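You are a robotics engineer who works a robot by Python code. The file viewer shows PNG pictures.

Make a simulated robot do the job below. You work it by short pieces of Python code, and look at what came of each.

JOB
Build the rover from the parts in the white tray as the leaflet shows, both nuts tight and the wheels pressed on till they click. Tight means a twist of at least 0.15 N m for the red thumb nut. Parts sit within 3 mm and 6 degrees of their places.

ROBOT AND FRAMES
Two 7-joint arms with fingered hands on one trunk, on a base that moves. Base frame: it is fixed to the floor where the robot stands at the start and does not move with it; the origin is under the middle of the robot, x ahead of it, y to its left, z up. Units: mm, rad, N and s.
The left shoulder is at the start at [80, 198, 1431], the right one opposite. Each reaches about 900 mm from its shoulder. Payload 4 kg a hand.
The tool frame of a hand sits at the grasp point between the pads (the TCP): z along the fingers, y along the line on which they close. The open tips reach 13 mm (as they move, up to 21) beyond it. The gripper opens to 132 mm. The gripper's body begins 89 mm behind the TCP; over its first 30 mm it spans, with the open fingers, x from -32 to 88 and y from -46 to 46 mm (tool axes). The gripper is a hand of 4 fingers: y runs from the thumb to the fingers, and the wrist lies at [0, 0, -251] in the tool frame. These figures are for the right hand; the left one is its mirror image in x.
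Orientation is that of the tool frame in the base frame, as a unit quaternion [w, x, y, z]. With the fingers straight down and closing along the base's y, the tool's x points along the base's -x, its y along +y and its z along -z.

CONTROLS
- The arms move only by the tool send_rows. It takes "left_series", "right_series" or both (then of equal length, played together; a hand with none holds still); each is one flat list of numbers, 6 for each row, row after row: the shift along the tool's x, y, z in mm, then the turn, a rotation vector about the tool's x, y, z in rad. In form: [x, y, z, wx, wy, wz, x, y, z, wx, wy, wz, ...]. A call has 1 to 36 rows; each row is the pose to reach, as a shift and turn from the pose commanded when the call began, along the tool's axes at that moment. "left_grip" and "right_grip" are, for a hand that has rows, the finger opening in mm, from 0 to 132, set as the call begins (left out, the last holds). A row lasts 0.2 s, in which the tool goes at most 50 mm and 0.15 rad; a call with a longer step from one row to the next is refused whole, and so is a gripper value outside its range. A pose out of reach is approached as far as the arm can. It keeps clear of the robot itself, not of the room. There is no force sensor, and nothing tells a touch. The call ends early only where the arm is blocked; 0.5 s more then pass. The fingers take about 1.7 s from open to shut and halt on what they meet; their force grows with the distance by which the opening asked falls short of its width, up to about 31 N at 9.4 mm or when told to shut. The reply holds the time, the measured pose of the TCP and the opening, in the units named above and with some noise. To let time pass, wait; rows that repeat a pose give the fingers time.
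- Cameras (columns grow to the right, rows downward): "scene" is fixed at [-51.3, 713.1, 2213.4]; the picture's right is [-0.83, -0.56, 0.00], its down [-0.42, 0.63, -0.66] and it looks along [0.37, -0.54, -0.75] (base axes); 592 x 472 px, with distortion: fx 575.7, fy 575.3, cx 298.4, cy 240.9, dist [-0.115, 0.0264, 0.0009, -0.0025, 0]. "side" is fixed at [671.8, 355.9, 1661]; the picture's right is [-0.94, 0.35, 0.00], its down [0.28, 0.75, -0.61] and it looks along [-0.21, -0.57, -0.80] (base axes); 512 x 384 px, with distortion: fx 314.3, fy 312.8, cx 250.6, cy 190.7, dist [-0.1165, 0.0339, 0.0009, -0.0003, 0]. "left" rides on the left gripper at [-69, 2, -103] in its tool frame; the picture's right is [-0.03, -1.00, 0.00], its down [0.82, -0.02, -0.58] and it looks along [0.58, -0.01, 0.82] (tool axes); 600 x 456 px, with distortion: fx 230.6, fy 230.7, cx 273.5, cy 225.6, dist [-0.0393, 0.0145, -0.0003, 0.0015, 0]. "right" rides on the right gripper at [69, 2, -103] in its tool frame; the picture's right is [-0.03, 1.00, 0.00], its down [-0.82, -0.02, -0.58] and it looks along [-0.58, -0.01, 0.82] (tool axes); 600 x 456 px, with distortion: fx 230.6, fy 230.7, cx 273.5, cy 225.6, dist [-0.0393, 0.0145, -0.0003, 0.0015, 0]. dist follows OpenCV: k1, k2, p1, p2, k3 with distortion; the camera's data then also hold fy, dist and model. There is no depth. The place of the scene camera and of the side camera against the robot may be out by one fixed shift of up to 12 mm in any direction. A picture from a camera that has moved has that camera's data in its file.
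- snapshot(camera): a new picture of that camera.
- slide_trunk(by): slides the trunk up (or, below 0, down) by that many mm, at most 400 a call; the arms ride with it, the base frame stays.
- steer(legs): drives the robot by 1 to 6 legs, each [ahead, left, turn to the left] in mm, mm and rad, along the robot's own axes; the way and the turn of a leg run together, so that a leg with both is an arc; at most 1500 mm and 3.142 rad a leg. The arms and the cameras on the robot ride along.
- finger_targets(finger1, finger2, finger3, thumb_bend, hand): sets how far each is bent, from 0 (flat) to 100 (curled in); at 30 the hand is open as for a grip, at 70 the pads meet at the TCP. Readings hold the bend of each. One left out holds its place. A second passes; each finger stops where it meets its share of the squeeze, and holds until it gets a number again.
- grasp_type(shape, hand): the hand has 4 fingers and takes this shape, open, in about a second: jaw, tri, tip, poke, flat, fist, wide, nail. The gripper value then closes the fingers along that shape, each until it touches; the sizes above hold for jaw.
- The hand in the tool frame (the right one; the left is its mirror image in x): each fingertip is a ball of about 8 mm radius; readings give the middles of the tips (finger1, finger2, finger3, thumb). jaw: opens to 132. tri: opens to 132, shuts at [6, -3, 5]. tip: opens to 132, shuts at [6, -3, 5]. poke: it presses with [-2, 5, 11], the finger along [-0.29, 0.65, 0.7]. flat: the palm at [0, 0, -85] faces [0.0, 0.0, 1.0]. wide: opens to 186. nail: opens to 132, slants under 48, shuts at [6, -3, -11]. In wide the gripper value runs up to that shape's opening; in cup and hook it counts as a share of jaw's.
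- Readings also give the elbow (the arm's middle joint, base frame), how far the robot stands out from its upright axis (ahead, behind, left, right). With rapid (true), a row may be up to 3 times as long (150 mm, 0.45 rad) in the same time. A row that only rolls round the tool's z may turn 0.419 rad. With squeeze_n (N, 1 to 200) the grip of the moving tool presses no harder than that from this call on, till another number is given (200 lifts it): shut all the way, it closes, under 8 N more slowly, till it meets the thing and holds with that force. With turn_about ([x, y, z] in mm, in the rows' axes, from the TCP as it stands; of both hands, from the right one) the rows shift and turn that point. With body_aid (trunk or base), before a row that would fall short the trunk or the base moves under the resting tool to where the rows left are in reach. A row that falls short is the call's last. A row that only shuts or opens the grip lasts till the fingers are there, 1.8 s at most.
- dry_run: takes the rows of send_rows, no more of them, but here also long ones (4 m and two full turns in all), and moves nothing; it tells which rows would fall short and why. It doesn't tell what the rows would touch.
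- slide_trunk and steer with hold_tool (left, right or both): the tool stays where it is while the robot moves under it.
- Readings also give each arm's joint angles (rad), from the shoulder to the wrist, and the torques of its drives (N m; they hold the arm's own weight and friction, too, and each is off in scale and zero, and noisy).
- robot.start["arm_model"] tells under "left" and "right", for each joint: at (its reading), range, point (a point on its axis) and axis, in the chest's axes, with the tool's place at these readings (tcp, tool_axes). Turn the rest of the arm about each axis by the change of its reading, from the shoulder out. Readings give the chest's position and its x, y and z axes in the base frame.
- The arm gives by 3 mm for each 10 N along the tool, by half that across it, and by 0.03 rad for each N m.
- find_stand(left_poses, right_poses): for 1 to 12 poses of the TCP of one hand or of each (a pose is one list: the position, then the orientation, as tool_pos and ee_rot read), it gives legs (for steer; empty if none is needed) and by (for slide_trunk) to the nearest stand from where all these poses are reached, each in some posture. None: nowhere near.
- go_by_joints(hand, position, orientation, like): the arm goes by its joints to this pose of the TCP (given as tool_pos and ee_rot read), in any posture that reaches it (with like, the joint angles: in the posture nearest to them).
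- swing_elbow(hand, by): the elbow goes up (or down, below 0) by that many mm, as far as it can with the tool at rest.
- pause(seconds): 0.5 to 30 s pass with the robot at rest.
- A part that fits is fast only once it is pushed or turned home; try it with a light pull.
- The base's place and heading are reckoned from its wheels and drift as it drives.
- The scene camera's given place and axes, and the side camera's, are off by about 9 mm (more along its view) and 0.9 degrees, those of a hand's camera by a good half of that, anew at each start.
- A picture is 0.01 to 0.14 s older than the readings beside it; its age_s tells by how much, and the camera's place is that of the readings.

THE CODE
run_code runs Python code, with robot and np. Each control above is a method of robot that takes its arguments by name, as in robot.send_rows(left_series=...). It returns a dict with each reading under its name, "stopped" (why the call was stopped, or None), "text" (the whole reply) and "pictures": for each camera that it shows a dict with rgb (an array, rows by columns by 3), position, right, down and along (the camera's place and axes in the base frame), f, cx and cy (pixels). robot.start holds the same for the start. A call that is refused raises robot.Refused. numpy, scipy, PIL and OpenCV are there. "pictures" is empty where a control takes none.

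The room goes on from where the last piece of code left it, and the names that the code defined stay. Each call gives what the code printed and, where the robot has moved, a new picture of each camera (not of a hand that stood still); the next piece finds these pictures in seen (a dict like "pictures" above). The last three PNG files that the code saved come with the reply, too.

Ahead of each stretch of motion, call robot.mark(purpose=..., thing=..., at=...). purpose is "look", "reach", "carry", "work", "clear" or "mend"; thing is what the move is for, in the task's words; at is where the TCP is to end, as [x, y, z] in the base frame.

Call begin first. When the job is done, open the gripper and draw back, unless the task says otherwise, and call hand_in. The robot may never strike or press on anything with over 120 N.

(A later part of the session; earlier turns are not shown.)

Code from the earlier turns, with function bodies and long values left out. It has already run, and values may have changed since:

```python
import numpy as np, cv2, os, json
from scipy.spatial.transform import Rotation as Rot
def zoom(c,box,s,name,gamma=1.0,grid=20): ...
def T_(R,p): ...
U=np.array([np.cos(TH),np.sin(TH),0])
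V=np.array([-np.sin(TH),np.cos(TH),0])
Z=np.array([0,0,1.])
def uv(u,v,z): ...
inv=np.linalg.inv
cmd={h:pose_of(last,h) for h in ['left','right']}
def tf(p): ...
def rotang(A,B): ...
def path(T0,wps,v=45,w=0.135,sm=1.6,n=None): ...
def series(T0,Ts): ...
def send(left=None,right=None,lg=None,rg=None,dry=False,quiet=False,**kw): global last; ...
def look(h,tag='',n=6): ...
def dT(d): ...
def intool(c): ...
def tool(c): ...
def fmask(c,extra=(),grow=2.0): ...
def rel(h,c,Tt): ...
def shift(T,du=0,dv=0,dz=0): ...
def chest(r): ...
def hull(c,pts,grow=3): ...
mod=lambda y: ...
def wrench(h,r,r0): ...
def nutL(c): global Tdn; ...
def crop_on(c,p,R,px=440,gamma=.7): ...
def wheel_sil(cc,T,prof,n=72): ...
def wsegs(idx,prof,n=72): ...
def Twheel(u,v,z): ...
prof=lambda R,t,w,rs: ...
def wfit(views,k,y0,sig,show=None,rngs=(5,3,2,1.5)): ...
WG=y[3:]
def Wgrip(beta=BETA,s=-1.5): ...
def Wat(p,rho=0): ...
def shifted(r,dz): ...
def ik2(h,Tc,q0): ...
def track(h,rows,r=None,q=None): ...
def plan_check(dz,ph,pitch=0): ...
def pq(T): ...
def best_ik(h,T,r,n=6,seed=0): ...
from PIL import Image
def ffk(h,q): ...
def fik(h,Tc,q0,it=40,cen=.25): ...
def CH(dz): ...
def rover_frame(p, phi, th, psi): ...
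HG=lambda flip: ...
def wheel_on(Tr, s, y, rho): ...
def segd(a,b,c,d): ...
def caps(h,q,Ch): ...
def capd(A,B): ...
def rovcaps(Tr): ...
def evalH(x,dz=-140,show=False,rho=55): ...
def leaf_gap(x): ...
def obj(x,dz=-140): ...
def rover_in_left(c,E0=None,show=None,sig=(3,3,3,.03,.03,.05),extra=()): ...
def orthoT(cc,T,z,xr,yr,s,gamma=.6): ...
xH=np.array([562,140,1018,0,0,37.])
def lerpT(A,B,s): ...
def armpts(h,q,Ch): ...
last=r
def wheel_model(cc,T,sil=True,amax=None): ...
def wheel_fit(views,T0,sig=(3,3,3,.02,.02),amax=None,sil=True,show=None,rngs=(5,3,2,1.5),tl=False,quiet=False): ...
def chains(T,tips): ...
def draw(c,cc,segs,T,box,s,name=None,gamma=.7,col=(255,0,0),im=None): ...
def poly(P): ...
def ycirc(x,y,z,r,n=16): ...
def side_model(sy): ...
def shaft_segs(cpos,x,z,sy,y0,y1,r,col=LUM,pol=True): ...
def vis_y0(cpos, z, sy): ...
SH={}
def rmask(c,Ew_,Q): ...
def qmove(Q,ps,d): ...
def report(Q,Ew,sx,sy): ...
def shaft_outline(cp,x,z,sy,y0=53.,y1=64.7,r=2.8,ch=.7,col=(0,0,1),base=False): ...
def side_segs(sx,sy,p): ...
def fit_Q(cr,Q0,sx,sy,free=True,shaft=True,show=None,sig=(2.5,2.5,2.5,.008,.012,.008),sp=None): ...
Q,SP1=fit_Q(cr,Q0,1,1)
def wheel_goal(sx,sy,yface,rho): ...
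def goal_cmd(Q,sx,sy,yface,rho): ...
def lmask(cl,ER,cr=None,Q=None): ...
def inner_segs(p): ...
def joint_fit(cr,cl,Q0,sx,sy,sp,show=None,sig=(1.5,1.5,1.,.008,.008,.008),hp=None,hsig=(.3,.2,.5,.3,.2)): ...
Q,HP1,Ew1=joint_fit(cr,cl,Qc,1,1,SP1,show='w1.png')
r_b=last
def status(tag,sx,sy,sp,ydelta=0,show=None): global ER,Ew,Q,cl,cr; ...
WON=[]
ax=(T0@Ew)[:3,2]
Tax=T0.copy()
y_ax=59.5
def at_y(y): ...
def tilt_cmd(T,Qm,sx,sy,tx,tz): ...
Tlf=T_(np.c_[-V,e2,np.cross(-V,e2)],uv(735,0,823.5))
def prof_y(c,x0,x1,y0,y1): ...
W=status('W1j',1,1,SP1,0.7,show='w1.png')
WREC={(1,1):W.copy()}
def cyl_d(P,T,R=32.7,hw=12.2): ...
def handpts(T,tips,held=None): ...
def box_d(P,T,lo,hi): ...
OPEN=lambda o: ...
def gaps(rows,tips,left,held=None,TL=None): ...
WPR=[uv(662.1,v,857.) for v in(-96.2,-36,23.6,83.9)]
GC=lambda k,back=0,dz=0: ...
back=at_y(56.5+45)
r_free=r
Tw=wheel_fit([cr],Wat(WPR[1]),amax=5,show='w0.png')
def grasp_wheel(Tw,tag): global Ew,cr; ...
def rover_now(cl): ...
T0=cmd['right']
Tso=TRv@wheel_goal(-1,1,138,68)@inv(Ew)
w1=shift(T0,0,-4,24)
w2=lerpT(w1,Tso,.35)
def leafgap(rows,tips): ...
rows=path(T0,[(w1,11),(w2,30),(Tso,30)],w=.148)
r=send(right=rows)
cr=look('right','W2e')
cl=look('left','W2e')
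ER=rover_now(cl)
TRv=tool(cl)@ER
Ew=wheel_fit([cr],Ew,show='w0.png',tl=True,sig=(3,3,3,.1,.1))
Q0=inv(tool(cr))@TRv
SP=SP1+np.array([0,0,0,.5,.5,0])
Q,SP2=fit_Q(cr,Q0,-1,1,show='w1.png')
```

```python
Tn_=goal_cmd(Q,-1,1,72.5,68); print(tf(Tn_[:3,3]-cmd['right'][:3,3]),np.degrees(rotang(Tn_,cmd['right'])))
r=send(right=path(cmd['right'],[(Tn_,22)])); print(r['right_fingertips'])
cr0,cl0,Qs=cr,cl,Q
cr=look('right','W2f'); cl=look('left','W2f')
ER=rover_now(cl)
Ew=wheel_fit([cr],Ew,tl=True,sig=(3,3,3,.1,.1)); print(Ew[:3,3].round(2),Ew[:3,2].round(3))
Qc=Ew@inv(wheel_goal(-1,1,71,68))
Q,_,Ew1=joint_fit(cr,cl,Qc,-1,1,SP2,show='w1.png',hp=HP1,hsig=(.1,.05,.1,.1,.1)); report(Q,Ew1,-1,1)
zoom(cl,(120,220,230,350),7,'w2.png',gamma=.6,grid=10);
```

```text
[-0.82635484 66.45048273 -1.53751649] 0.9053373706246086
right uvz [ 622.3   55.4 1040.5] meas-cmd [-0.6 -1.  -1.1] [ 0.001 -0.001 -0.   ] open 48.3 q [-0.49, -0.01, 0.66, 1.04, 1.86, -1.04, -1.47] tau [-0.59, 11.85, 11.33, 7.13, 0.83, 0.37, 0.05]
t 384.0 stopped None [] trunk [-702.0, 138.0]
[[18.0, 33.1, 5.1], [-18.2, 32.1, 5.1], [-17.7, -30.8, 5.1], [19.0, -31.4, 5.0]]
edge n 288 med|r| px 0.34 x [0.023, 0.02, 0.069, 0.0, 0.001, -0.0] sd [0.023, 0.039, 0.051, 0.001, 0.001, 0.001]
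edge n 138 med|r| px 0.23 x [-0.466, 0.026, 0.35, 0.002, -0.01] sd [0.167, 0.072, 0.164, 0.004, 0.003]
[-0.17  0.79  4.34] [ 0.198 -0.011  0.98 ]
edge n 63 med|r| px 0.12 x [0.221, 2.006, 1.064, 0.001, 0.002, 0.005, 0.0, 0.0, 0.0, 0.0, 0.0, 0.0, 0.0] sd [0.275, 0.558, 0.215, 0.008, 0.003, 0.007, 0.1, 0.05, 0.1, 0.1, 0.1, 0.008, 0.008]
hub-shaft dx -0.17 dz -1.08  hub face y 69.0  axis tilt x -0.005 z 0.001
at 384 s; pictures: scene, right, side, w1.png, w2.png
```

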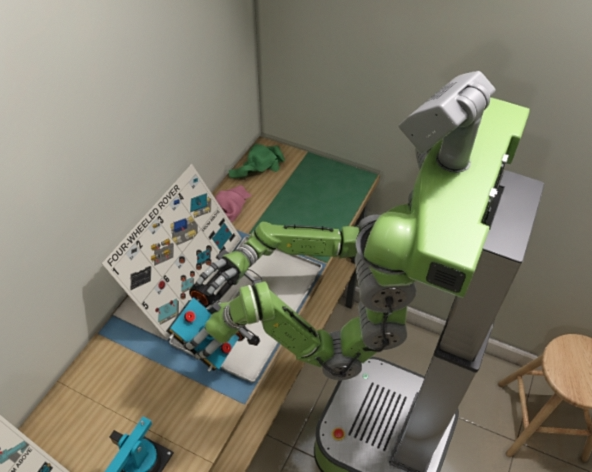

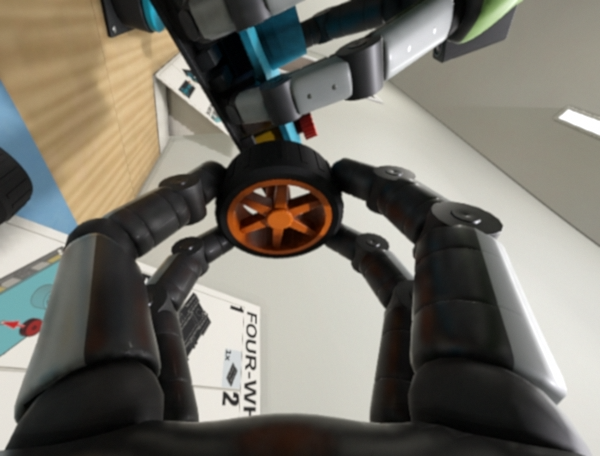

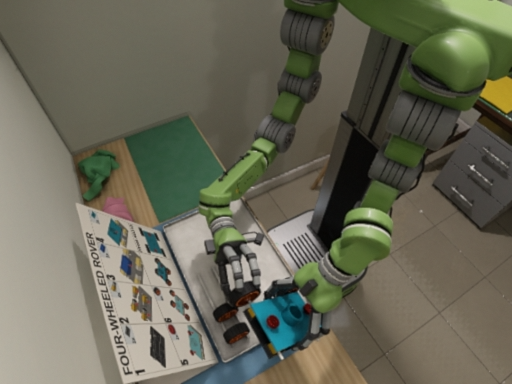

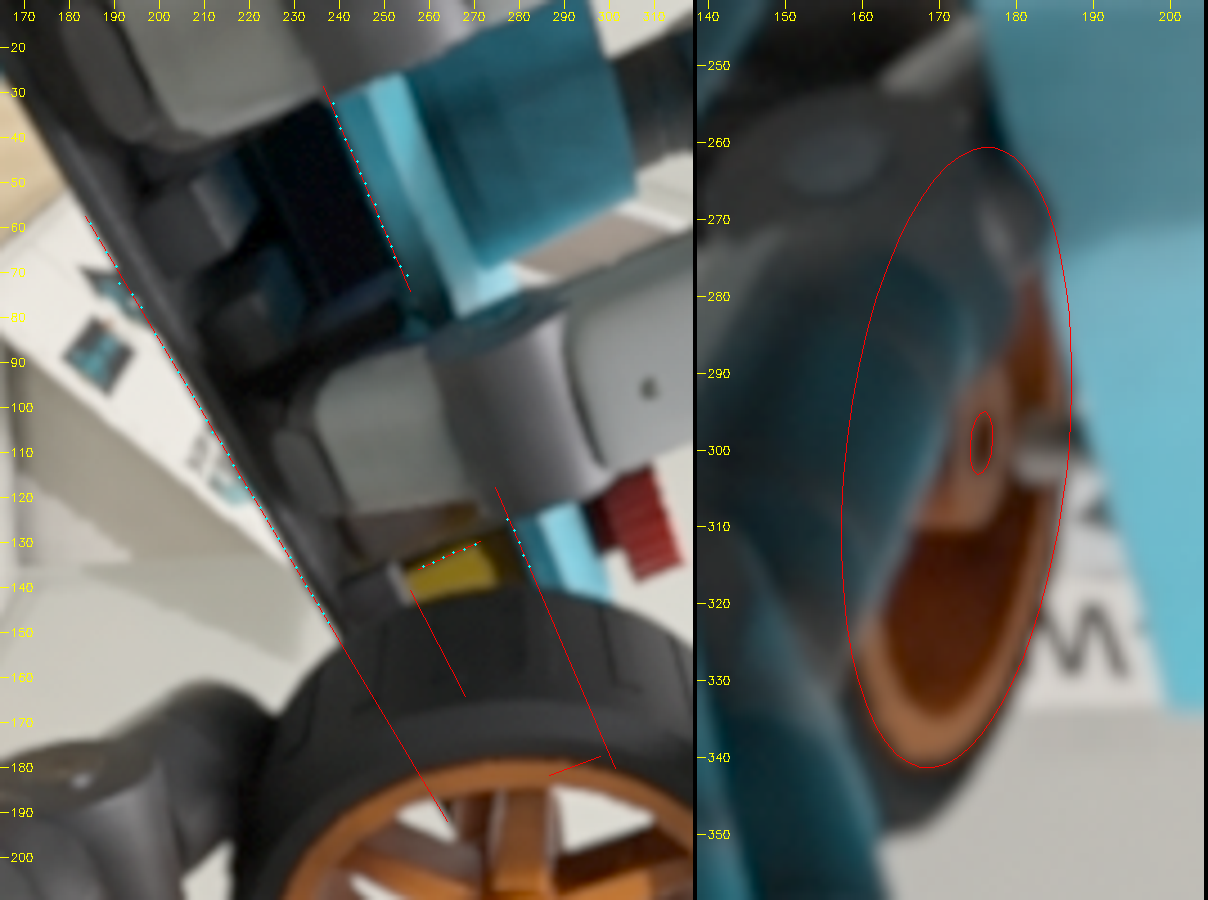

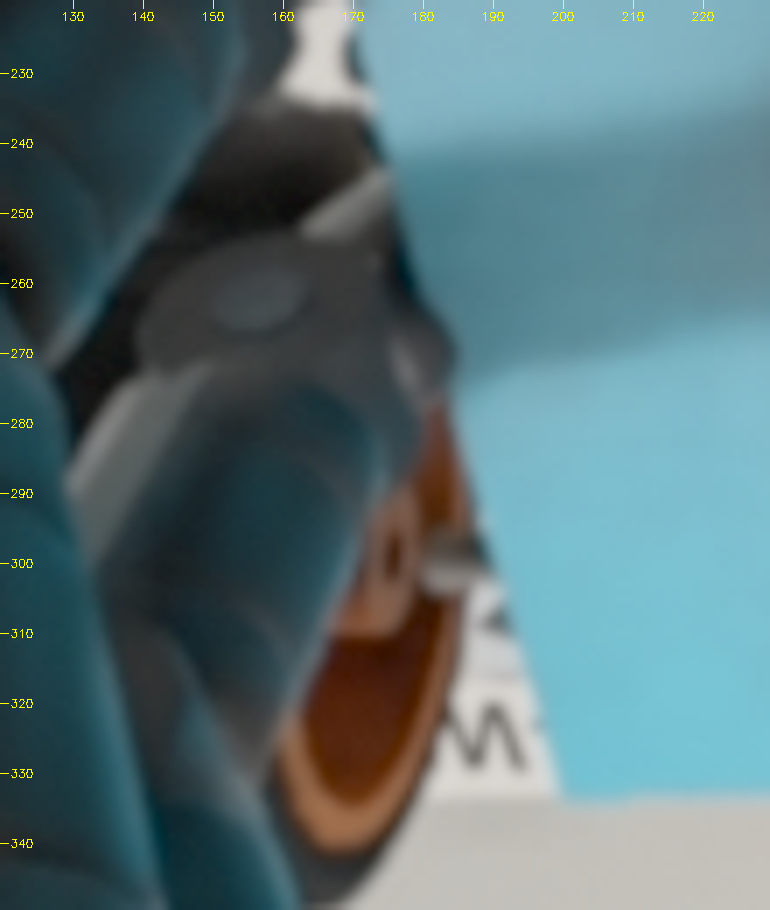

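```python
_fm=fmask
def lmask(cl,ER,cr=None,Q=None):
    ct=intool(cl); P=np.array([(x,y,z) for x in(-77.8,77.8) for y in(-50,50) for z in(0,-4.5)])@ER[:3,:3].T+ER[:3,3]; ex=[hull(ct,P,3.5)]
    m=fmask(cl,ex).astype(np.uint8)
    rgb=cl['rgb'].astype(int); org=((rgb[...,0]-rgb[...,2])>14).astype(np.uint8); org=cv2.dilate(org,np.ones((5,5),np.uint8)); 
    far=np.zeros_like(m); far[255:350]=1; dk=np.ones_like(m); cv2.fillPoly(dk,[np.int32(ex[0])],0)
    return (m|(org&far&dk))>0
Q2,_,Ew1=joint_fit(cr,cl,Q,-1,1,SP2,show='w0.png',hp=HP1,hsig=(.1,.05,.1,.1,.1)); report(Q2,Ew1,-1,1)
def press_on(sx,sy,sp,tag,rho=68,yp=45):
    global Tax,ax,y_ax,r_b,W
    r_b=last; y0=abs((inv(Q)@Ew@[0,0,12.2,1])[1])
    Ta=goal_cmd(Q,sx,sy,min(y0,67.5),rho); Tb=goal_cmd(Q,sx,sy,59.5,rho)
    robot.mark(purpose='work',thing=tag,at=goal_cmd(Q,sx,sy,55,rho)[:3,3].round(1).tolist())
    r=send(right=[lerpT(cmd['right'],Ta,.7),Ta]+[lerpT(Ta,Tb,s) for s in (.15,.4,.75,1)],quiet=True)
    f=wrench('right',r,r_b); g=wrench('left',r,r_b); Tax=cmd['right'].copy(); ax=(Tax@Ew)[:3,2]; y_ax=59.5
    W=status(tag+'g',sx,sy,sp,59.5-y0)
    if abs((W@[0,0,12.2,1])[1])>61.5 or (g[:3]@ax-f[:3]@ax)/2>4: print('NOT ENTERED'); return False
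    Te=tilt_cmd(at_y(yp),Q,sx,sy,.004*sx,-.014); Ts=cmd['right']
    r=send(right=[lerpT(Ts,Te,s) for s in (.12,.35,.6,.8,.93,1)],quiet=True); wrench('right',r,r_b); wrench('left',r,r_b)
    W=status(tag+'h',sx,sy,sp,-4.5); Ts=cmd['right']; Te=at_y(59.5)
    r=send(right=[lerpT(Ts,Te,s) for s in (.15,.45,.8,1)],quiet=True); wrench('right',r,r_b); wrench('left',r,r_b)
    W=status(tag+'j',sx,sy,sp,0.3,show='w1.png'); print(r['time'],r['right_fingertips'],r['left_fingertips']); return True
```

```text
edge n 102 med|r| px 0.1 x [-0.023, 0.031, 0.174, 0.001, 0.001, 0.007, -0.019, -0.013, 0.022, -0.0, -0.038, 0.002, -0.007] sd [0.128, 0.116, 0.123, 0.006, 0.002, 0.005, 0.094, 0.049, 0.092, 0.1, 0.091, 0.006, 0.006]
hub-shaft dx -0.16 dz -1.32  hub face y 69.0  axis tilt x -0.018 z -0.003
at 384 s; pictures: w0.png
```

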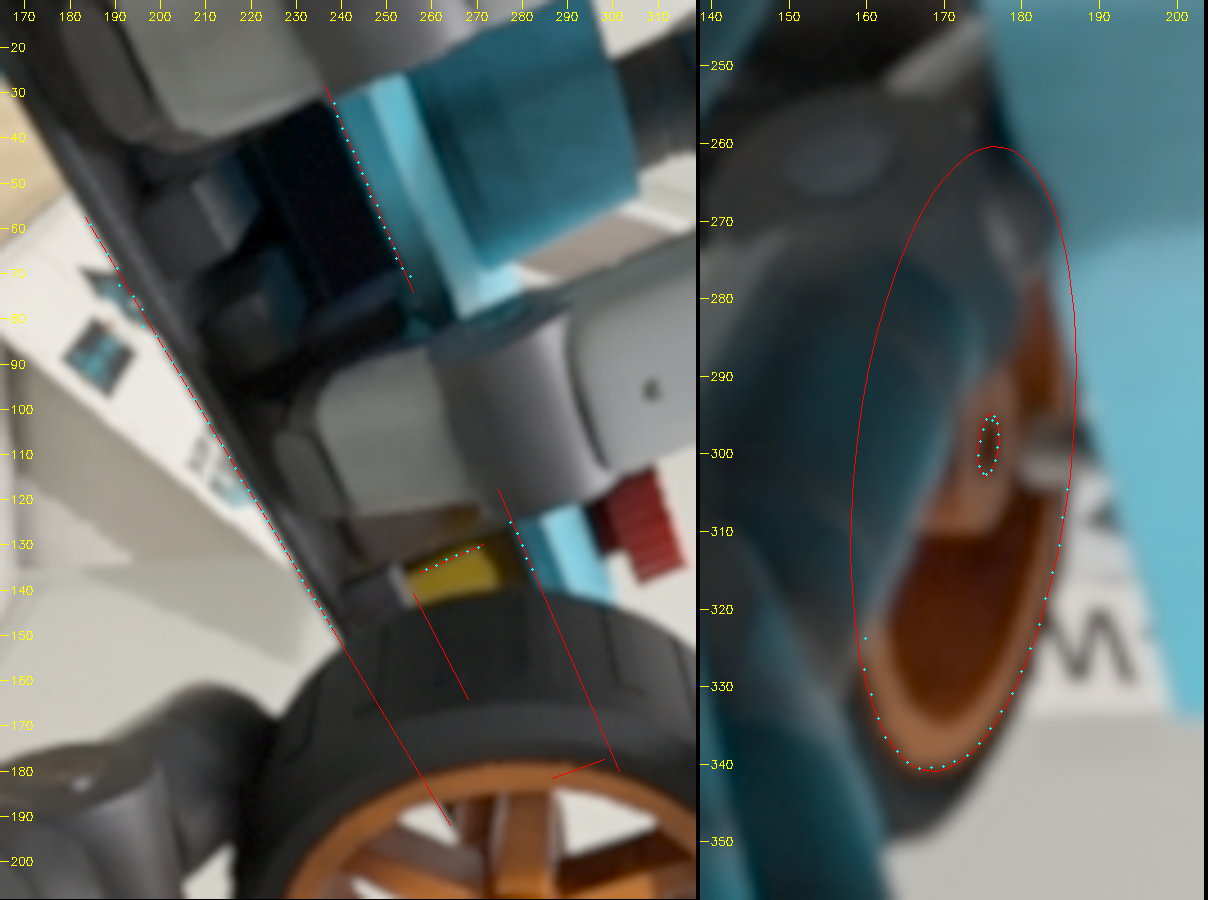

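```python
BZ=-.4
def wheel_goal(sx,sy,yface,rho):
    x,z,_=SH[sx,sy]; s=-sx*sy
    return T_(np.c_[[0,0,1],[-sy,0,0],[0,-sy,0]],[x,sy*(yface+12.2),z+BZ])@dT([0,0,0,0,0,np.radians(-rho*s)])
Q=Q2; Ew=Ew1
ok=press_on(-1,1,SP2,'second wheel')
```

```text
F(u,v,z) [-5.7 -3.6  1.6] F tool [ 4.3  3.2 -4.3] M tool [ 1.12 -0.9   0.09] dtau [0.01, 1.71, -0.07, -0.21, 0.24, 0.12, -0.09]
F(u,v,z) [-2.3  2.4  0.9] F tool [-1.3 -2.5 -1.9] M tool [-0.71  0.28 -0.08] dtau [-0.97, 0.11, -0.53, -0.14, -0.03, -0.07, -0.08]
edge n 285 med|r| px 0.27 x [0.081, 0.104, 0.168, 0.002, 0.0, -0.003] sd [0.024, 0.038, 0.049, 0.001, 0.001, 0.001]
edge n 79 med|r| px 0.13 x [-0.608, 0.486, -0.712, -0.003, -0.002, -0.017, 0.005, -0.001, -0.0, 0.0, 0.0, 0.001, 0.001] sd [0.475, 0.223, 0.278, 0.011, 0.004, 0.007, 0.1, 0.05, 0.1, 0.1, 0.1, 0.008, 0.007]
wheel in hand [-0.3   0.83  4.48] [ 0.196 -0.011  0.981] rover in hand [-1.17 -0.35 -9.22] [0.048 0.064 0.009]
hub-shaft dx 0.48 dz -0.61  hub face y 59.0  axis tilt x 0.001 z -0.006
F(u,v,z) [ -2.  -11.   -0.4] F tool [  0.1   0.7 -11.1] M tool [ 0.16 -0.45  0.01] dtau [-4.24, 2.21, 0.78, 0.09, -0.07, -0.39, -0.01]
F(u,v,z) [ 0.9 12.  -0.5] F tool [  0.5 -11.8   1.9] M tool [-0.29 -0.13 -0.51] dtau [-4.66, -1.17, -0.48, 0.88, 2.55, 1.33, -0.51]
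edge n 296 med|r| px 0.25 x [0.193, -0.596, 0.14, -0.003, 0.001, 0.007] sd [0.022, 0.036, 0.049, 0.001, 0.001, 0.001]
edge n 74 med|r| px 0.13 x [-0.229, -0.136, -0.288, -0.002, -0.001, 0.005, 0.009, -0.004, 0.0, 0.0, 0.0, -0.003, -0.004] sd [0.483, 0.256, 0.322, 0.012, 0.004, 0.008, 0.1, 0.05, 0.1, 0.1, 0.1, 0.008, 0.007]
wheel in hand [-0.07  0.82  3.66] [ 0.212 -0.012  0.977] rover in hand [-1.37 -0.95 -9.32] [0.045 0.065 0.016]
hub-shaft dx 0.60 dz -0.33  hub face y 54.7  axis tilt x -0.011 z -0.007
F(u,v,z) [-3.3  2.   0.6] F tool [3.3 1.5 1.5] M tool [ 0.64 -0.44  0.07] dtau [1.83, 0.69, -0.15, 0.15, 0.23, 0.31, -0.07]
F(u,v,z) [-0.4 -4.  -0.9] F tool [-0.8  4.1  0.3] M tool [-0.    0.55 -0.05] dtau [1.44, 0.85, -0.23, -0.11, -0.95, -0.89, -0.04]
edge n 285 med|r| px 0.24 x [-0.215, 0.999, 0.085, 0.004, 0.004, -0.01] sd [0.023, 0.037, 0.047, 0.001, 0.001, 0.001]
edge n 77 med|r| px 0.13 x [0.209, 0.253, 0.172, 0.007, 0.003, 0.002, 0.005, -0.002, -0.0, -0.0, 0.0, -0.002, -0.001] sd [0.485, 0.261, 0.317, 0.012, 0.004, 0.008, 0.1, 0.05, 0.1, 0.1, 0.1, 0.008, 0.007]
wheel in hand [-0.3   0.74  4.62] [ 0.181 -0.006  0.983] rover in hand [-1.15  0.04 -9.47] [0.049 0.068 0.006]
hub-shaft dx 0.43 dz -0.45  hub face y 54.7  axis tilt x -0.010 z 0.001
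388.7 [[18.0, 33.1, 5.1], [-18.2, 32.1, 5.1], [-18.0, -31.2, 4.3], [19.0, -31.4, 5.0]] [[-18.0, 50.0, 4.9], [17.7, 49.3, 4.7], [18.3, -51.0, 5.0], [-17.9, -53.4, 5.6]]
at 389 s; pictures: scene, right, side, w1.png
```

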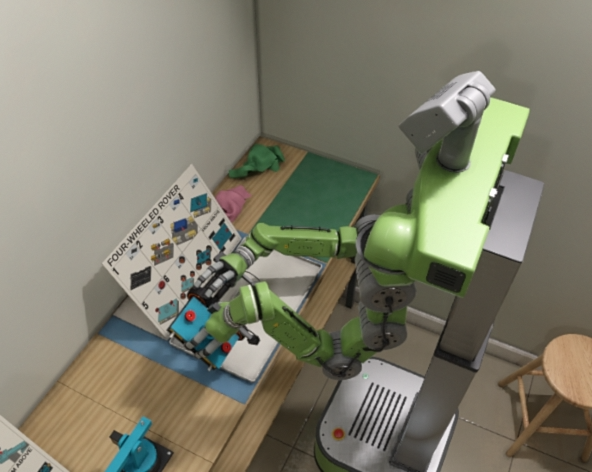

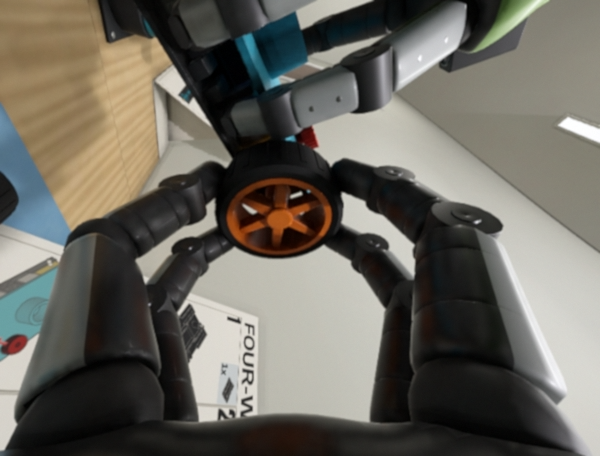

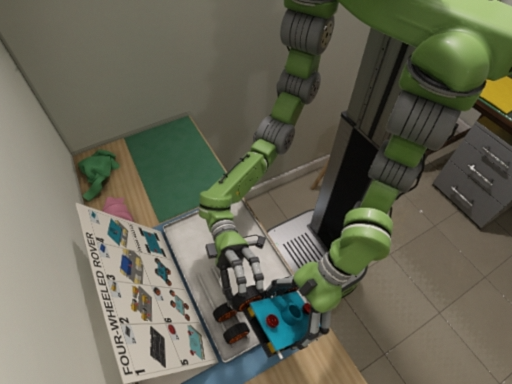

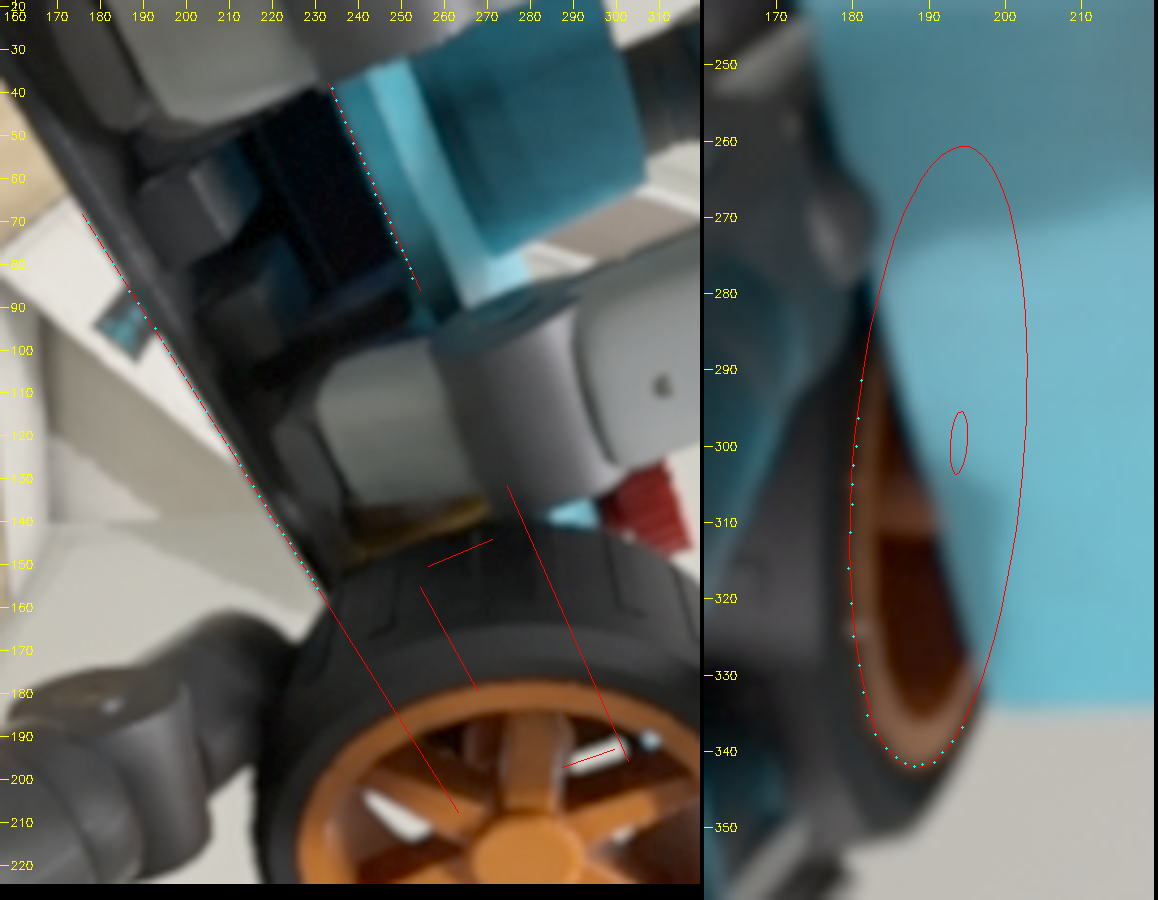

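```python
WON.append(W.copy()); WREC[-1,1]=W.copy()
for k in (2,3):
    d=robot.dry_run(right_series=series(cmd['right'],[at_y(110),GC(k,60,40),GC(k)])); print(k,d['text'].split('\n')[0])
T0=at_y(56.5); back=at_y(56.5+60); Tpre=GC(2,30,1.5)
w2=lerpT(back,Tpre,.7); w2[:3,3]=uv(645,-30,945); w3=GC(2,50,24)
N=25
rowsR=path(T0,[(back,18),(w2,20),(w3,20),(Tpre,12)],w=.1,n=N)
L0=cmd['left']; TRc=L0@ER
TR2=rover_frame(xH[:3],*xH[3:])@dT([0,0,0,0,0,np.pi]); TRm=rover_frame(xH[:3],*xH[3:])@dT([0,0,0,0,0,np.pi/2])
rowsL=[L0]*4+path(L0,[TRm@inv(ER),TR2@inv(ER)],w=.149,sm=1.5)
N=len(rowsL); rowsR=path(T0,[(back,16),(w2,14),(w3,14),(Tpre,10)],w=.085,n=N)
print(N); QL=track('left',rowsL); QR=track('right',rowsR)
gaps(rowsR,OPEN(68),[2,3],TL=rowsL)
Chn=chest(last); print([round(capd(caps('left',a,Chn)[:4],rovcaps(T@ER)[:3]+[((T@ER@[x,70,-17,1])[:3],(T@ER@[x,72,-17,1])[:3],35) for x in(-62,62)])) for a,T in zip(QL,rowsL)])
d=send(left=rowsL,right=rowsR,dry=True)
```

```text
2 every row is in reach
3 every row is in reach
27
left n 27 err 0.0  min [0.5, -0.62, 0.52, 1.68, 1.09, -2.52, -1.03] max [0.63, -0.17, 1.21, 2.19, 1.23, -2.09, 1.82]
right n 27 err 0.0  min [-0.5, -0.07, 0.2, 0.6, 1.78, -1.51, -1.46] max [-0.26, 0.48, 0.7, 1.13, 1.88, -1.05, 0.27]
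gaps [tray wheels, mounted wheels, rover, left hand, lowest z]
[[ 93  93  94  96  93  86  79  73  67  61  56  51  48  45  44  43  43  43
   40  38  36  35  34  30  21  14  11]
 [  2   4  18  32  42  51  45  37  30  27  34  44  38  44  59  75  91 110
  130 151 172 192 212 222 223 215 211]
 [ 18  30  46  61  70  74  74  70  63  56  54  59  69  69  75  84  83  83
   87  94 105 118 130 137 139 138 137]
 [ 24  32  44  57  64  67  72  78  80  84  90  97 106 116 127 140 137 134
  132 132 133 135 140 144 143 143 143]
 [973 973 973 972 967 962 957 950 943 936 930 924 918 913 908 903 899 894
  887 881 875 868 862 854 846 838 836]]
[122, 127, 132, 136, 140, 146, 149, 151, 152, 150, 148, 147, 148, 150, 153, 155, 155, 156, 157, 157, 155, 154, 154, 154, 155, 157, 157]
left hand would fall short: row 27 (row 27: joint 4, 7 at its end (1 is at the shoulder); short by 3.0 mm and 1.065 rad; another posture of the arm reaches the last pose; with body_aid the robot looks for a place from which the rows are in reach)
left fingertips at the last pose, as now bent (base frame): [[555.0, 268.0, 1018.0], [528.0, 264.0, 994.0], [538.0, 164.0, 997.0], [566.0, 165.0, 1021.0]]
right fingertips at the last pose, as now bent (base frame): [[688.0, 94.0, 879.0], [688.0, 86.0, 844.0], [626.0, 76.0, 844.0], [625.0, 85.0, 879.0]]
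at 389 s; pictures: scene, side
```

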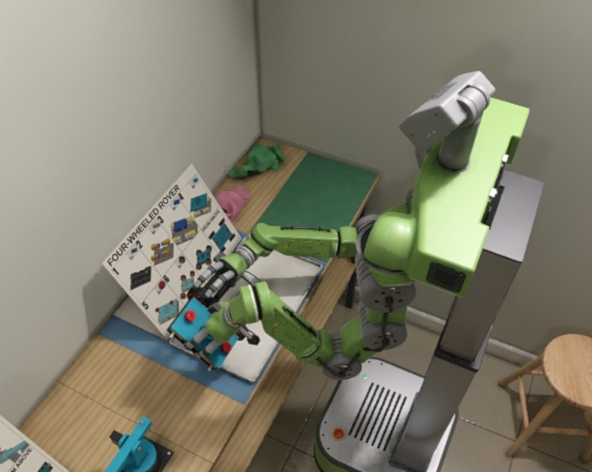

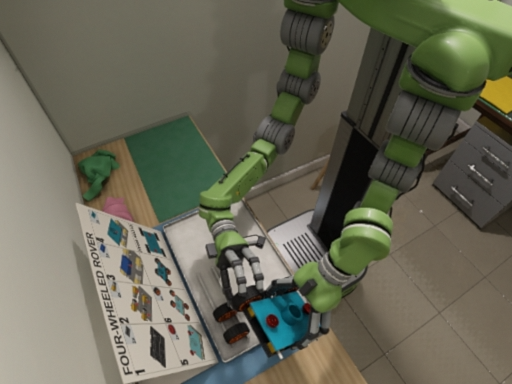

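```python
print(np.array(series(L0,rowsL)).reshape(-1,6)[-5:].round(3))
for n in (25,26): 
    d=robot.dry_run(left_series=series(L0,rowsL[:n])); print(n,d['text'].split('\n')[0])
d=robot.dry_run(left_series=series(L0,[rowsL[10],rowsL[18],rowsL[24],rowsL[26]])); print(d['text'].split('\n')[0])
```

```text
[[-1.027  0.479  1.209 -0.128 -0.17  -2.659]
 [-1.027  0.573  1.203 -0.133 -0.174 -2.805]
 [-1.027  0.666  1.196 -0.138 -0.178 -2.951]
 [-1.027  0.75   1.191 -0.142 -0.181 -3.083]
 [-1.027  0.782  1.188  0.144  0.182  3.132]]
25 every row is in reach
26 every row is in reach
left hand would fall short: row 4 (row 4: joint 4, 7 at its end (1 is at the shoulder); short by 3.0 mm and 1.065 rad; another posture of the arm reaches the last pose; with body_aid the robot looks for a place from which the rows are in reach)
at 389 s; pictures: scene, side
```

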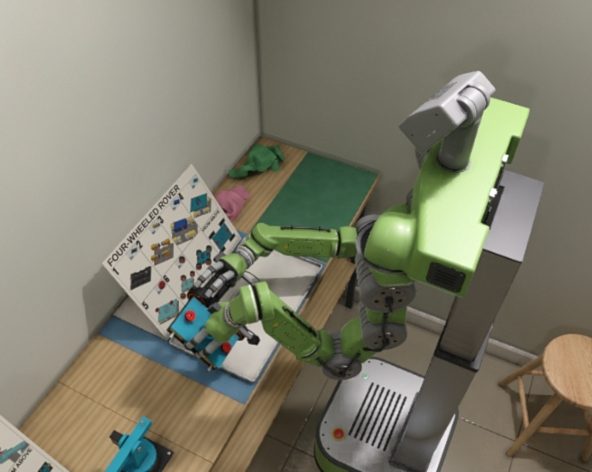

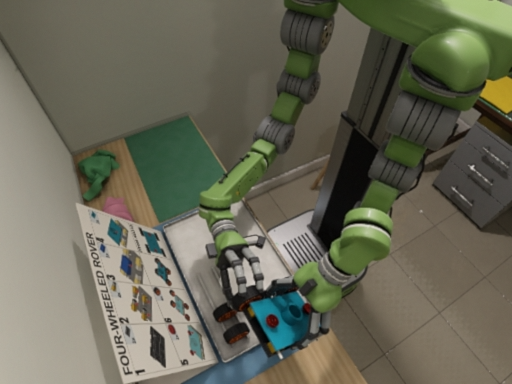

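```python
def series(T0,Ts):
    s=[]; pv_=np.zeros(3)
    for T in Ts:
        D=inv(T0)@T; rv=Rot.from_matrix(D[:3,:3]).as_rotvec(); n=np.linalg.norm(rv)
        if n>2:
            alt=rv*(1-2*np.pi/n)
            if np.linalg.norm(alt-pv_)<np.linalg.norm(rv-pv_): rv=alt
        pv_=rv; s+=list(D[:3,3])+list(rv)
    return [float(round(x,5)) for x in s]
back=at_y(56.5+72); w2[:3,3]=uv(648,-35,945)
rowsR=path(T0,[(back,18),(w2,14),(w3,14),(Tpre,10)],w=.085,n=N)
gaps(rowsR,OPEN(68),[2,3],TL=rowsL)
d=send(left=rowsL,right=rowsR,dry=True)
if d['text'].startswith('every row'):
    robot.mark(purpose='clear',thing='second wheel',at=back[:3,3].round(1).tolist())
    r=send(right=[T0,T0,T0],rg=68,quiet=True); print(r['right_opening'],r['time'])
    robot.mark(purpose='reach',thing='third wheel',at=GC(2)[:3,3].round(1).tolist())
    r=send(left=rowsL,right=rowsR); r_free=r; print(r['left_fingertips'])
    cr=look('right','W3b'); cl=look('left','W3b')
    Tw=wheel_fit([cr],Wat(WPR[2]),amax=5); print(tf(Tw[:3,3]))
    print('wheel in tool',(inv(tool(cr))@Tw)[:3,3].round(1), r['chest position'])
    ER=rover_now(cl); print(ER[:3,3].round(2),Rot.from_matrix(np.diag([-1,1,-1])@ER[:3,:3]).as_rotvec().round(3))
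```

```text
gaps [tray wheels, mounted wheels, rover, left hand, lowest z]
[[ 93  93  95  97  96  90  84  77  71  65  59  55  51  49  47  47  46  45
   43  40  38  36  35  30  21  14  11]
 [  2   5  23  41  53  62  54  46  38  34  39  49  45  50  64  80  96 114
  133 153 174 193 212 222 223 215 211]
 [ 18  32  51  69  80  84  84  79  71  63  61  65  74  76  81  90  89  87
   90  97 106 119 130 137 139 138 137]
 [ 24  34  49  64  73  77  82  87  88  92  98 105 113 122 133 145 143 139
  136 134 135 137 140 144 143 143 143]
 [973 973 973 972 968 963 958 951 944 937 930 924 919 914 909 904 899 894
  888 881 875 868 862 854 846 839 836]]
every row is in reach
left fingertips at the last pose, as now bent (base frame): [[555.0, 268.0, 1018.0], [528.0, 264.0, 994.0], [538.0, 164.0, 997.0], [566.0, 165.0, 1021.0]]
right fingertips at the last pose, as now bent (base frame): [[688.0, 94.0, 879.0], [688.0, 86.0, 844.0], [626.0, 76.0, 844.0], [625.0, 85.0, 879.0]]
68.2 389.8
left uvz [ 569.   140.9 1011.9] meas-cmd [1.7 1.4 1.8] [0.005 0.002 0.002] open 82.8 q [0.63, -0.59, 1.05, 1.85, 1.17, -2.12, 1.84] tau [0.14, 6.53, 12.94, 8.67, 0.65, 1.36, -0.22]
right uvz [661.5 -12.6 863.1] meas-cmd [-0.3 -2.1  0.4] [-0.    -0.002  0.003] open 68.3 q [-0.29, 0.4, 0.48, 0.31, 1.87, -1.45, 0.09] tau [-0.52, 14.92, 10.92, 5.88, 0.83, 0.1, 0.04]
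t 395.8 stopped None [] trunk [-702.0, 138.0]
[[-19.3, 48.7, 4.7], [17.7, 49.3, 4.7], [17.6, -50.3, 5.4], [-17.9, -53.4, 5.6]]
edge n 105 med|r| px 0.14 x [1.199, -0.393, -0.637, 0.005, 0.001] sd [0.27, 0.076, 0.293, 0.005, 0.005]
[661.7065852   22.96260006 858.19924622]
wheel in tool [ 3.3  0.2 35.4] [139.5, -182.7, 1296.7]
edge n 258 med|r| px 0.32 x [-0.097, -0.194, 1.327, -0.019, 0.019, -0.012] sd [0.021, 0.047, 0.058, 0.001, 0.001, 0.001]
[ -1.15  -0.22 -10.79] [ 0.029  0.087 -0.004]
at 396 s; pictures: scene, right, left, side
```

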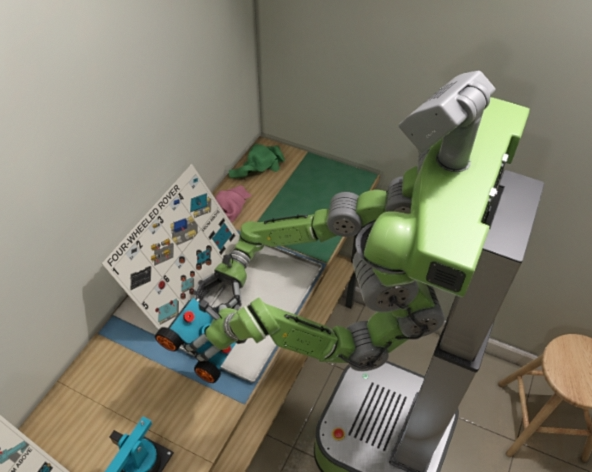

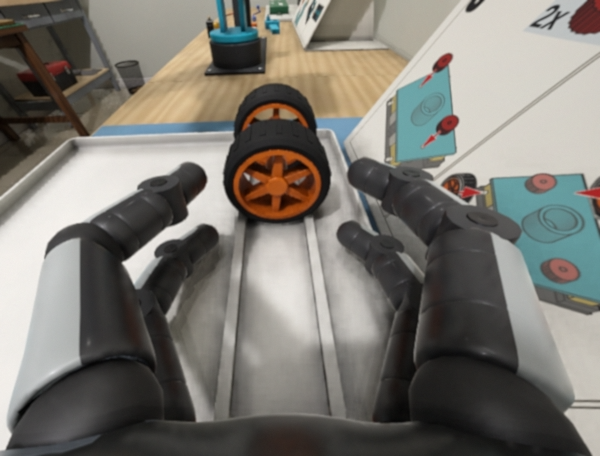

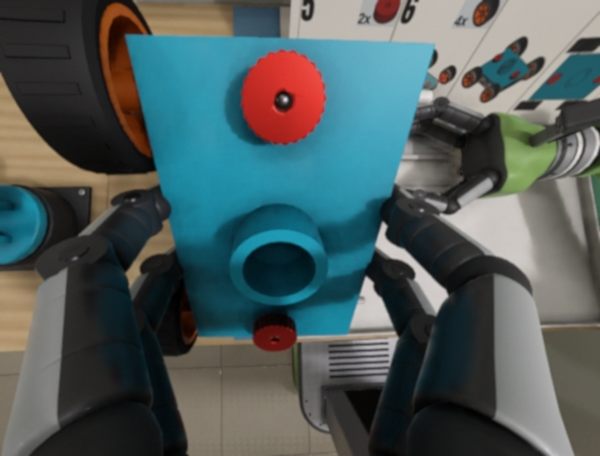

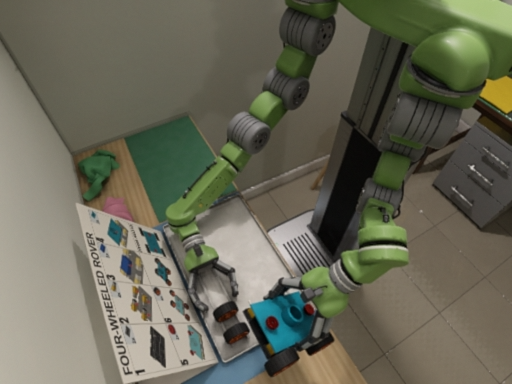

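```python
grasp_wheel(Tw,'W3d')
cl=look('left','W3d'); ER=rover_now(cl); TRv=tool(cl)@ER; print(tf(TRv[:3,3]),tf(TRv[:3,1]))
print([(rho,[round(capd(chains(tool(cl),last['left_fingertips']),chains(TRv@wheel_goal(sx,-1,54,rho)@inv(Ew),last['right_fingertips'])),1) for sx in(1,-1)]) for rho in (55,62,68,75)])
T0=cmd['right']; Tso=TRv@wheel_goal(1,-1,138,68)@inv(Ew); Tso[:3,3]+=uv(0,2,1)
w1=shift(T0,0,-6,24); w2=lerpT(w1,Tso,.35); w2[:3,3]=uv(645,-15,950)
rows=path(T0,[(w1,11),(w2,30),(Tso,30)],w=.148); track('right',rows); gaps(rows,last['right_fingertips'],[3],held=Ew); print(tf(Tso[:3,3]))
print(leafgap(rows,last['right_fingertips']))
```

```text
F(u,v,z) [-3.7 -3.3  3.3] F tool [ 2.5 -3.7 -3.9] M tool [-0.91 -0.42 -0.  ] dtau [-0.86, 0.39, -0.73, -0.55, -0.16, -0.02, 0.0]
right uvz [661.7  17.7 861. ] meas-cmd [-0.2 -0.6  0.4] [ 0.004 -0.002  0.004] open 50.8 q [-0.35, 0.49, 0.39, 0.31, 1.87, -1.38, 0.06] tau [-0.54, 16.02, 9.73, 5.22, 0.69, 0.11, -0.02]
t 398.3 stopped None [] trunk [-702.0, 138.0]
[[18.2, 32.4, 5.3], [-18.4, 31.3, 4.1], [-17.7, -33.2, 4.5], [19.3, -33.3, 5.3]] [55.0, 56.0, 55.0, 54.0]
edge n 128 med|r| px 0.25 x [-0.368, -0.414, 0.402, 0.001, 0.007] sd [0.196, 0.091, 0.187, 0.005, 0.003]
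wheel in tool [ 0.1 -0.4  4.4] [ 0.231 -0.001  0.973]
edge n 260 med|r| px 0.25 x [0.006, -0.064, -0.032, -0.001, 0.0, -0.0] sd [0.021, 0.044, 0.055, 0.001, 0.001, 0.001]
[ 562.07238967  142.34156466 1020.20678051] [ 0.02123195  0.99976611 -0.00411417]
[(55, [np.float64(4.5), np.float64(4.3)]), (62, [np.float64(8.9), np.float64(8.4)]), (68, [np.float64(12.7), np.float64(12.1)]), (75, [np.float64(17.0), np.float64(12.0)])]
right n 17 err 0.0  min [-0.37, -0.02, 0.29, 0.44, 1.67, -1.41, -1.2] max [-0.32, 0.5, 0.48, 1.49, 1.85, -1.13, 0.24]
gaps [tray wheels, mounted wheels, rover, left hand, lowest z]
[[ 37  40  43  48  54  60  69  77  83  89  97 104 112 121 130 136 139]
 [189 188 187 188 189 191 192 193 191 190 189 189 189 188 188 187 187]
 [126 121 115 110 105 102  98  95  91  87  84  83  82  82  82  82  81]
 [130 125 119 113 108 104 101  98  92  87  83  80  78  77  75  74  73]
 [830 839 850 863 875 885 895 904 912 919 928 937 947 959 968 975 978]]
[ 618.01453663  -11.31860881 1044.49112425]
[25, 29, 35, 45, 58, 73, 87, 100, 113, 126, 139, 142, 145, 149, 152, 156, 158]
at 398 s; pictures: scene, right, side, w0.png
```

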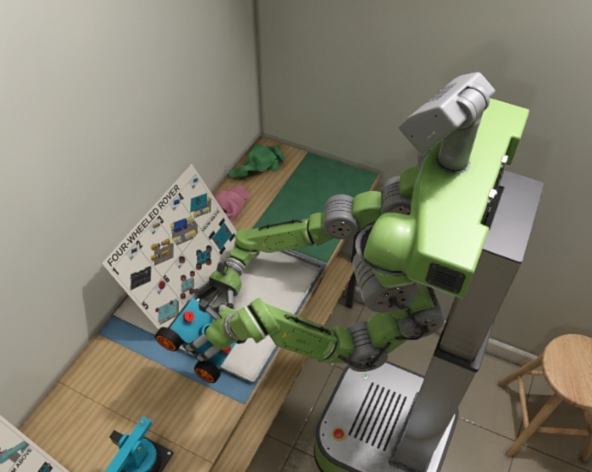

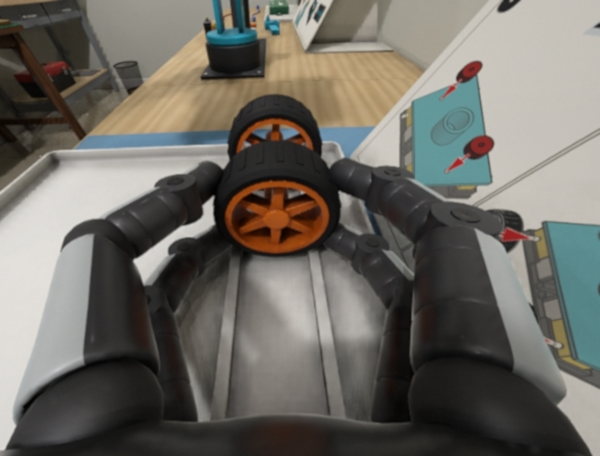

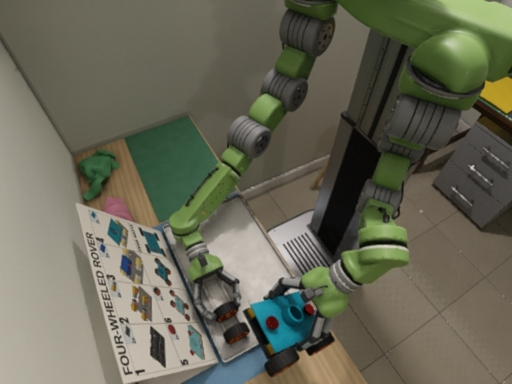

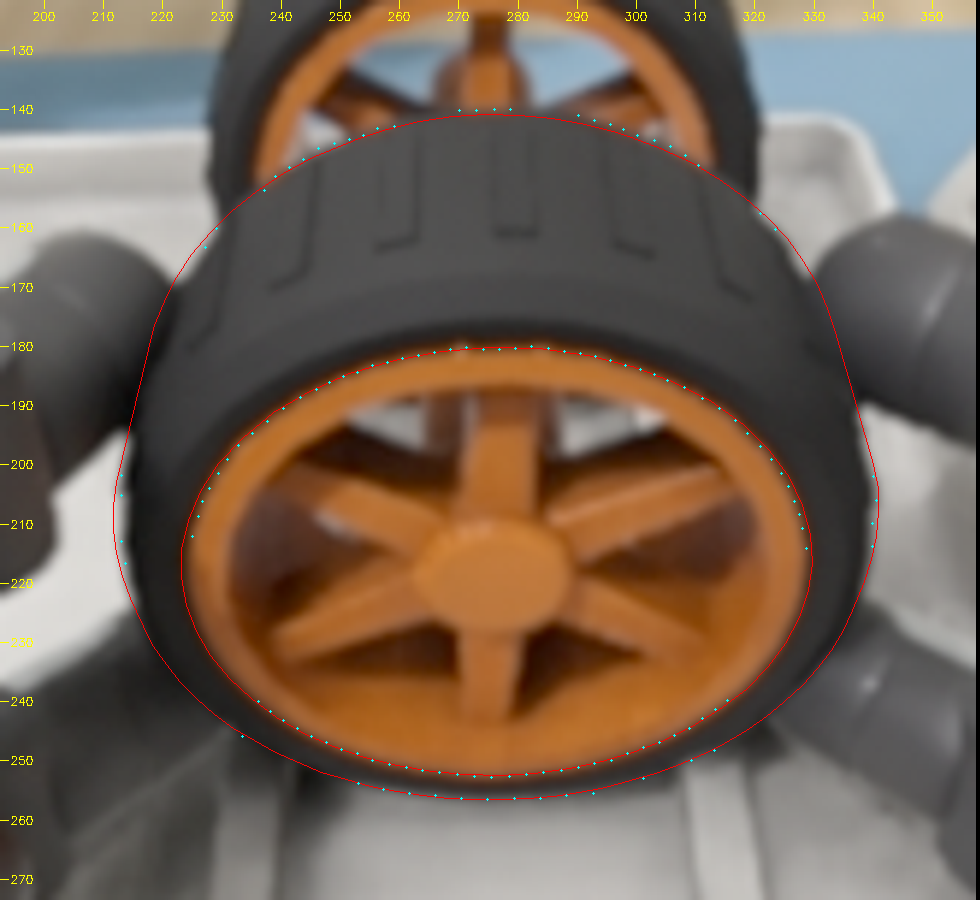

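```python
def standoff_measure(sx,sy,tag,sp0):
    global cr,cl,ER,TRv,Ew,Q,SP
    cr=look('right',tag); cl=look('left',tag)
    ER=rover_now(cl); TRv=tool(cl)@ER
    Ew=wheel_fit([cr],Ew,tl=True,sig=(3,3,3,.1,.1)); print('wheel in tool',Ew[:3,3].round(2),Ew[:3,2].round(3))
    Q0=inv(tool(cr))@TRv; report(Q0,Ew,sx,sy); SP=sp0
    Q,sp=fit_Q(cr,Q0,sx,sy,show='w1.png'); report(Q,Ew,sx,sy); print(sp); return sp
robot.mark(purpose='carry',thing='third wheel',at=(TRv@wheel_goal(1,-1,55,68)@inv(Ew))[:3,3].round(1).tolist())
r=send(right=rows); print(r['right_fingertips'])
SP3=standoff_measure(1,-1,'W3e',(SP1+SP2)/2)
```

```text
right uvz [ 617.6  -12.5 1044.3] meas-cmd [-0.4 -1.2 -0.2] [-0.    -0.002  0.004] open 49.4 q [-0.37, -0.18, 0.72, 1.24, 1.79, -1.12, -1.28] tau [-1.07, 9.79, 10.47, 7.32, 1.03, 0.54, -0.04]
t 402.2 stopped None [] trunk [-702.0, 138.0]
[[18.2, 32.4, 5.3], [-18.4, 31.3, 4.1], [-17.5, -32.1, 4.5], [18.3, -32.1, 3.8]]
edge n 262 med|r| px 0.33 x [-0.093, 0.199, 0.36, 0.004, -0.003, 0.001] sd [0.024, 0.046, 0.056, 0.001, 0.001, 0.001]
edge n 147 med|r| px 0.27 x [0.039, 0.67, -0.415, 0.005, -0.018] sd [0.163, 0.083, 0.16, 0.004, 0.003]
wheel in tool [0.01 0.26 4.02] [ 0.214 -0.006  0.977]
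hub-shaft dx 0.58 dz 0.54  hub face y -137.7  axis tilt x 0.012 z -0.013
edge n 116 med|r| px 0.11 x [0.008, 0.345, -0.496, 0.001, -0.013, 0.001, 0.314, 0.577, 0.666, -0.172, -0.374, -0.151] sd [1.004, 2.096, 0.423, 0.008, 0.002, 0.008, 0.25, 0.446, 0.26, 0.49, 0.438, 1.453]
hub-shaft dx 0.51 dz 1.09  hub face y -138.0  axis tilt x 0.013 z -0.014
[ -5.58661906 -31.16373277 -20.39976954  36.01788987  72.19862794
  50.93856473]
at 402 s; pictures: scene, right, side, w1.png
```

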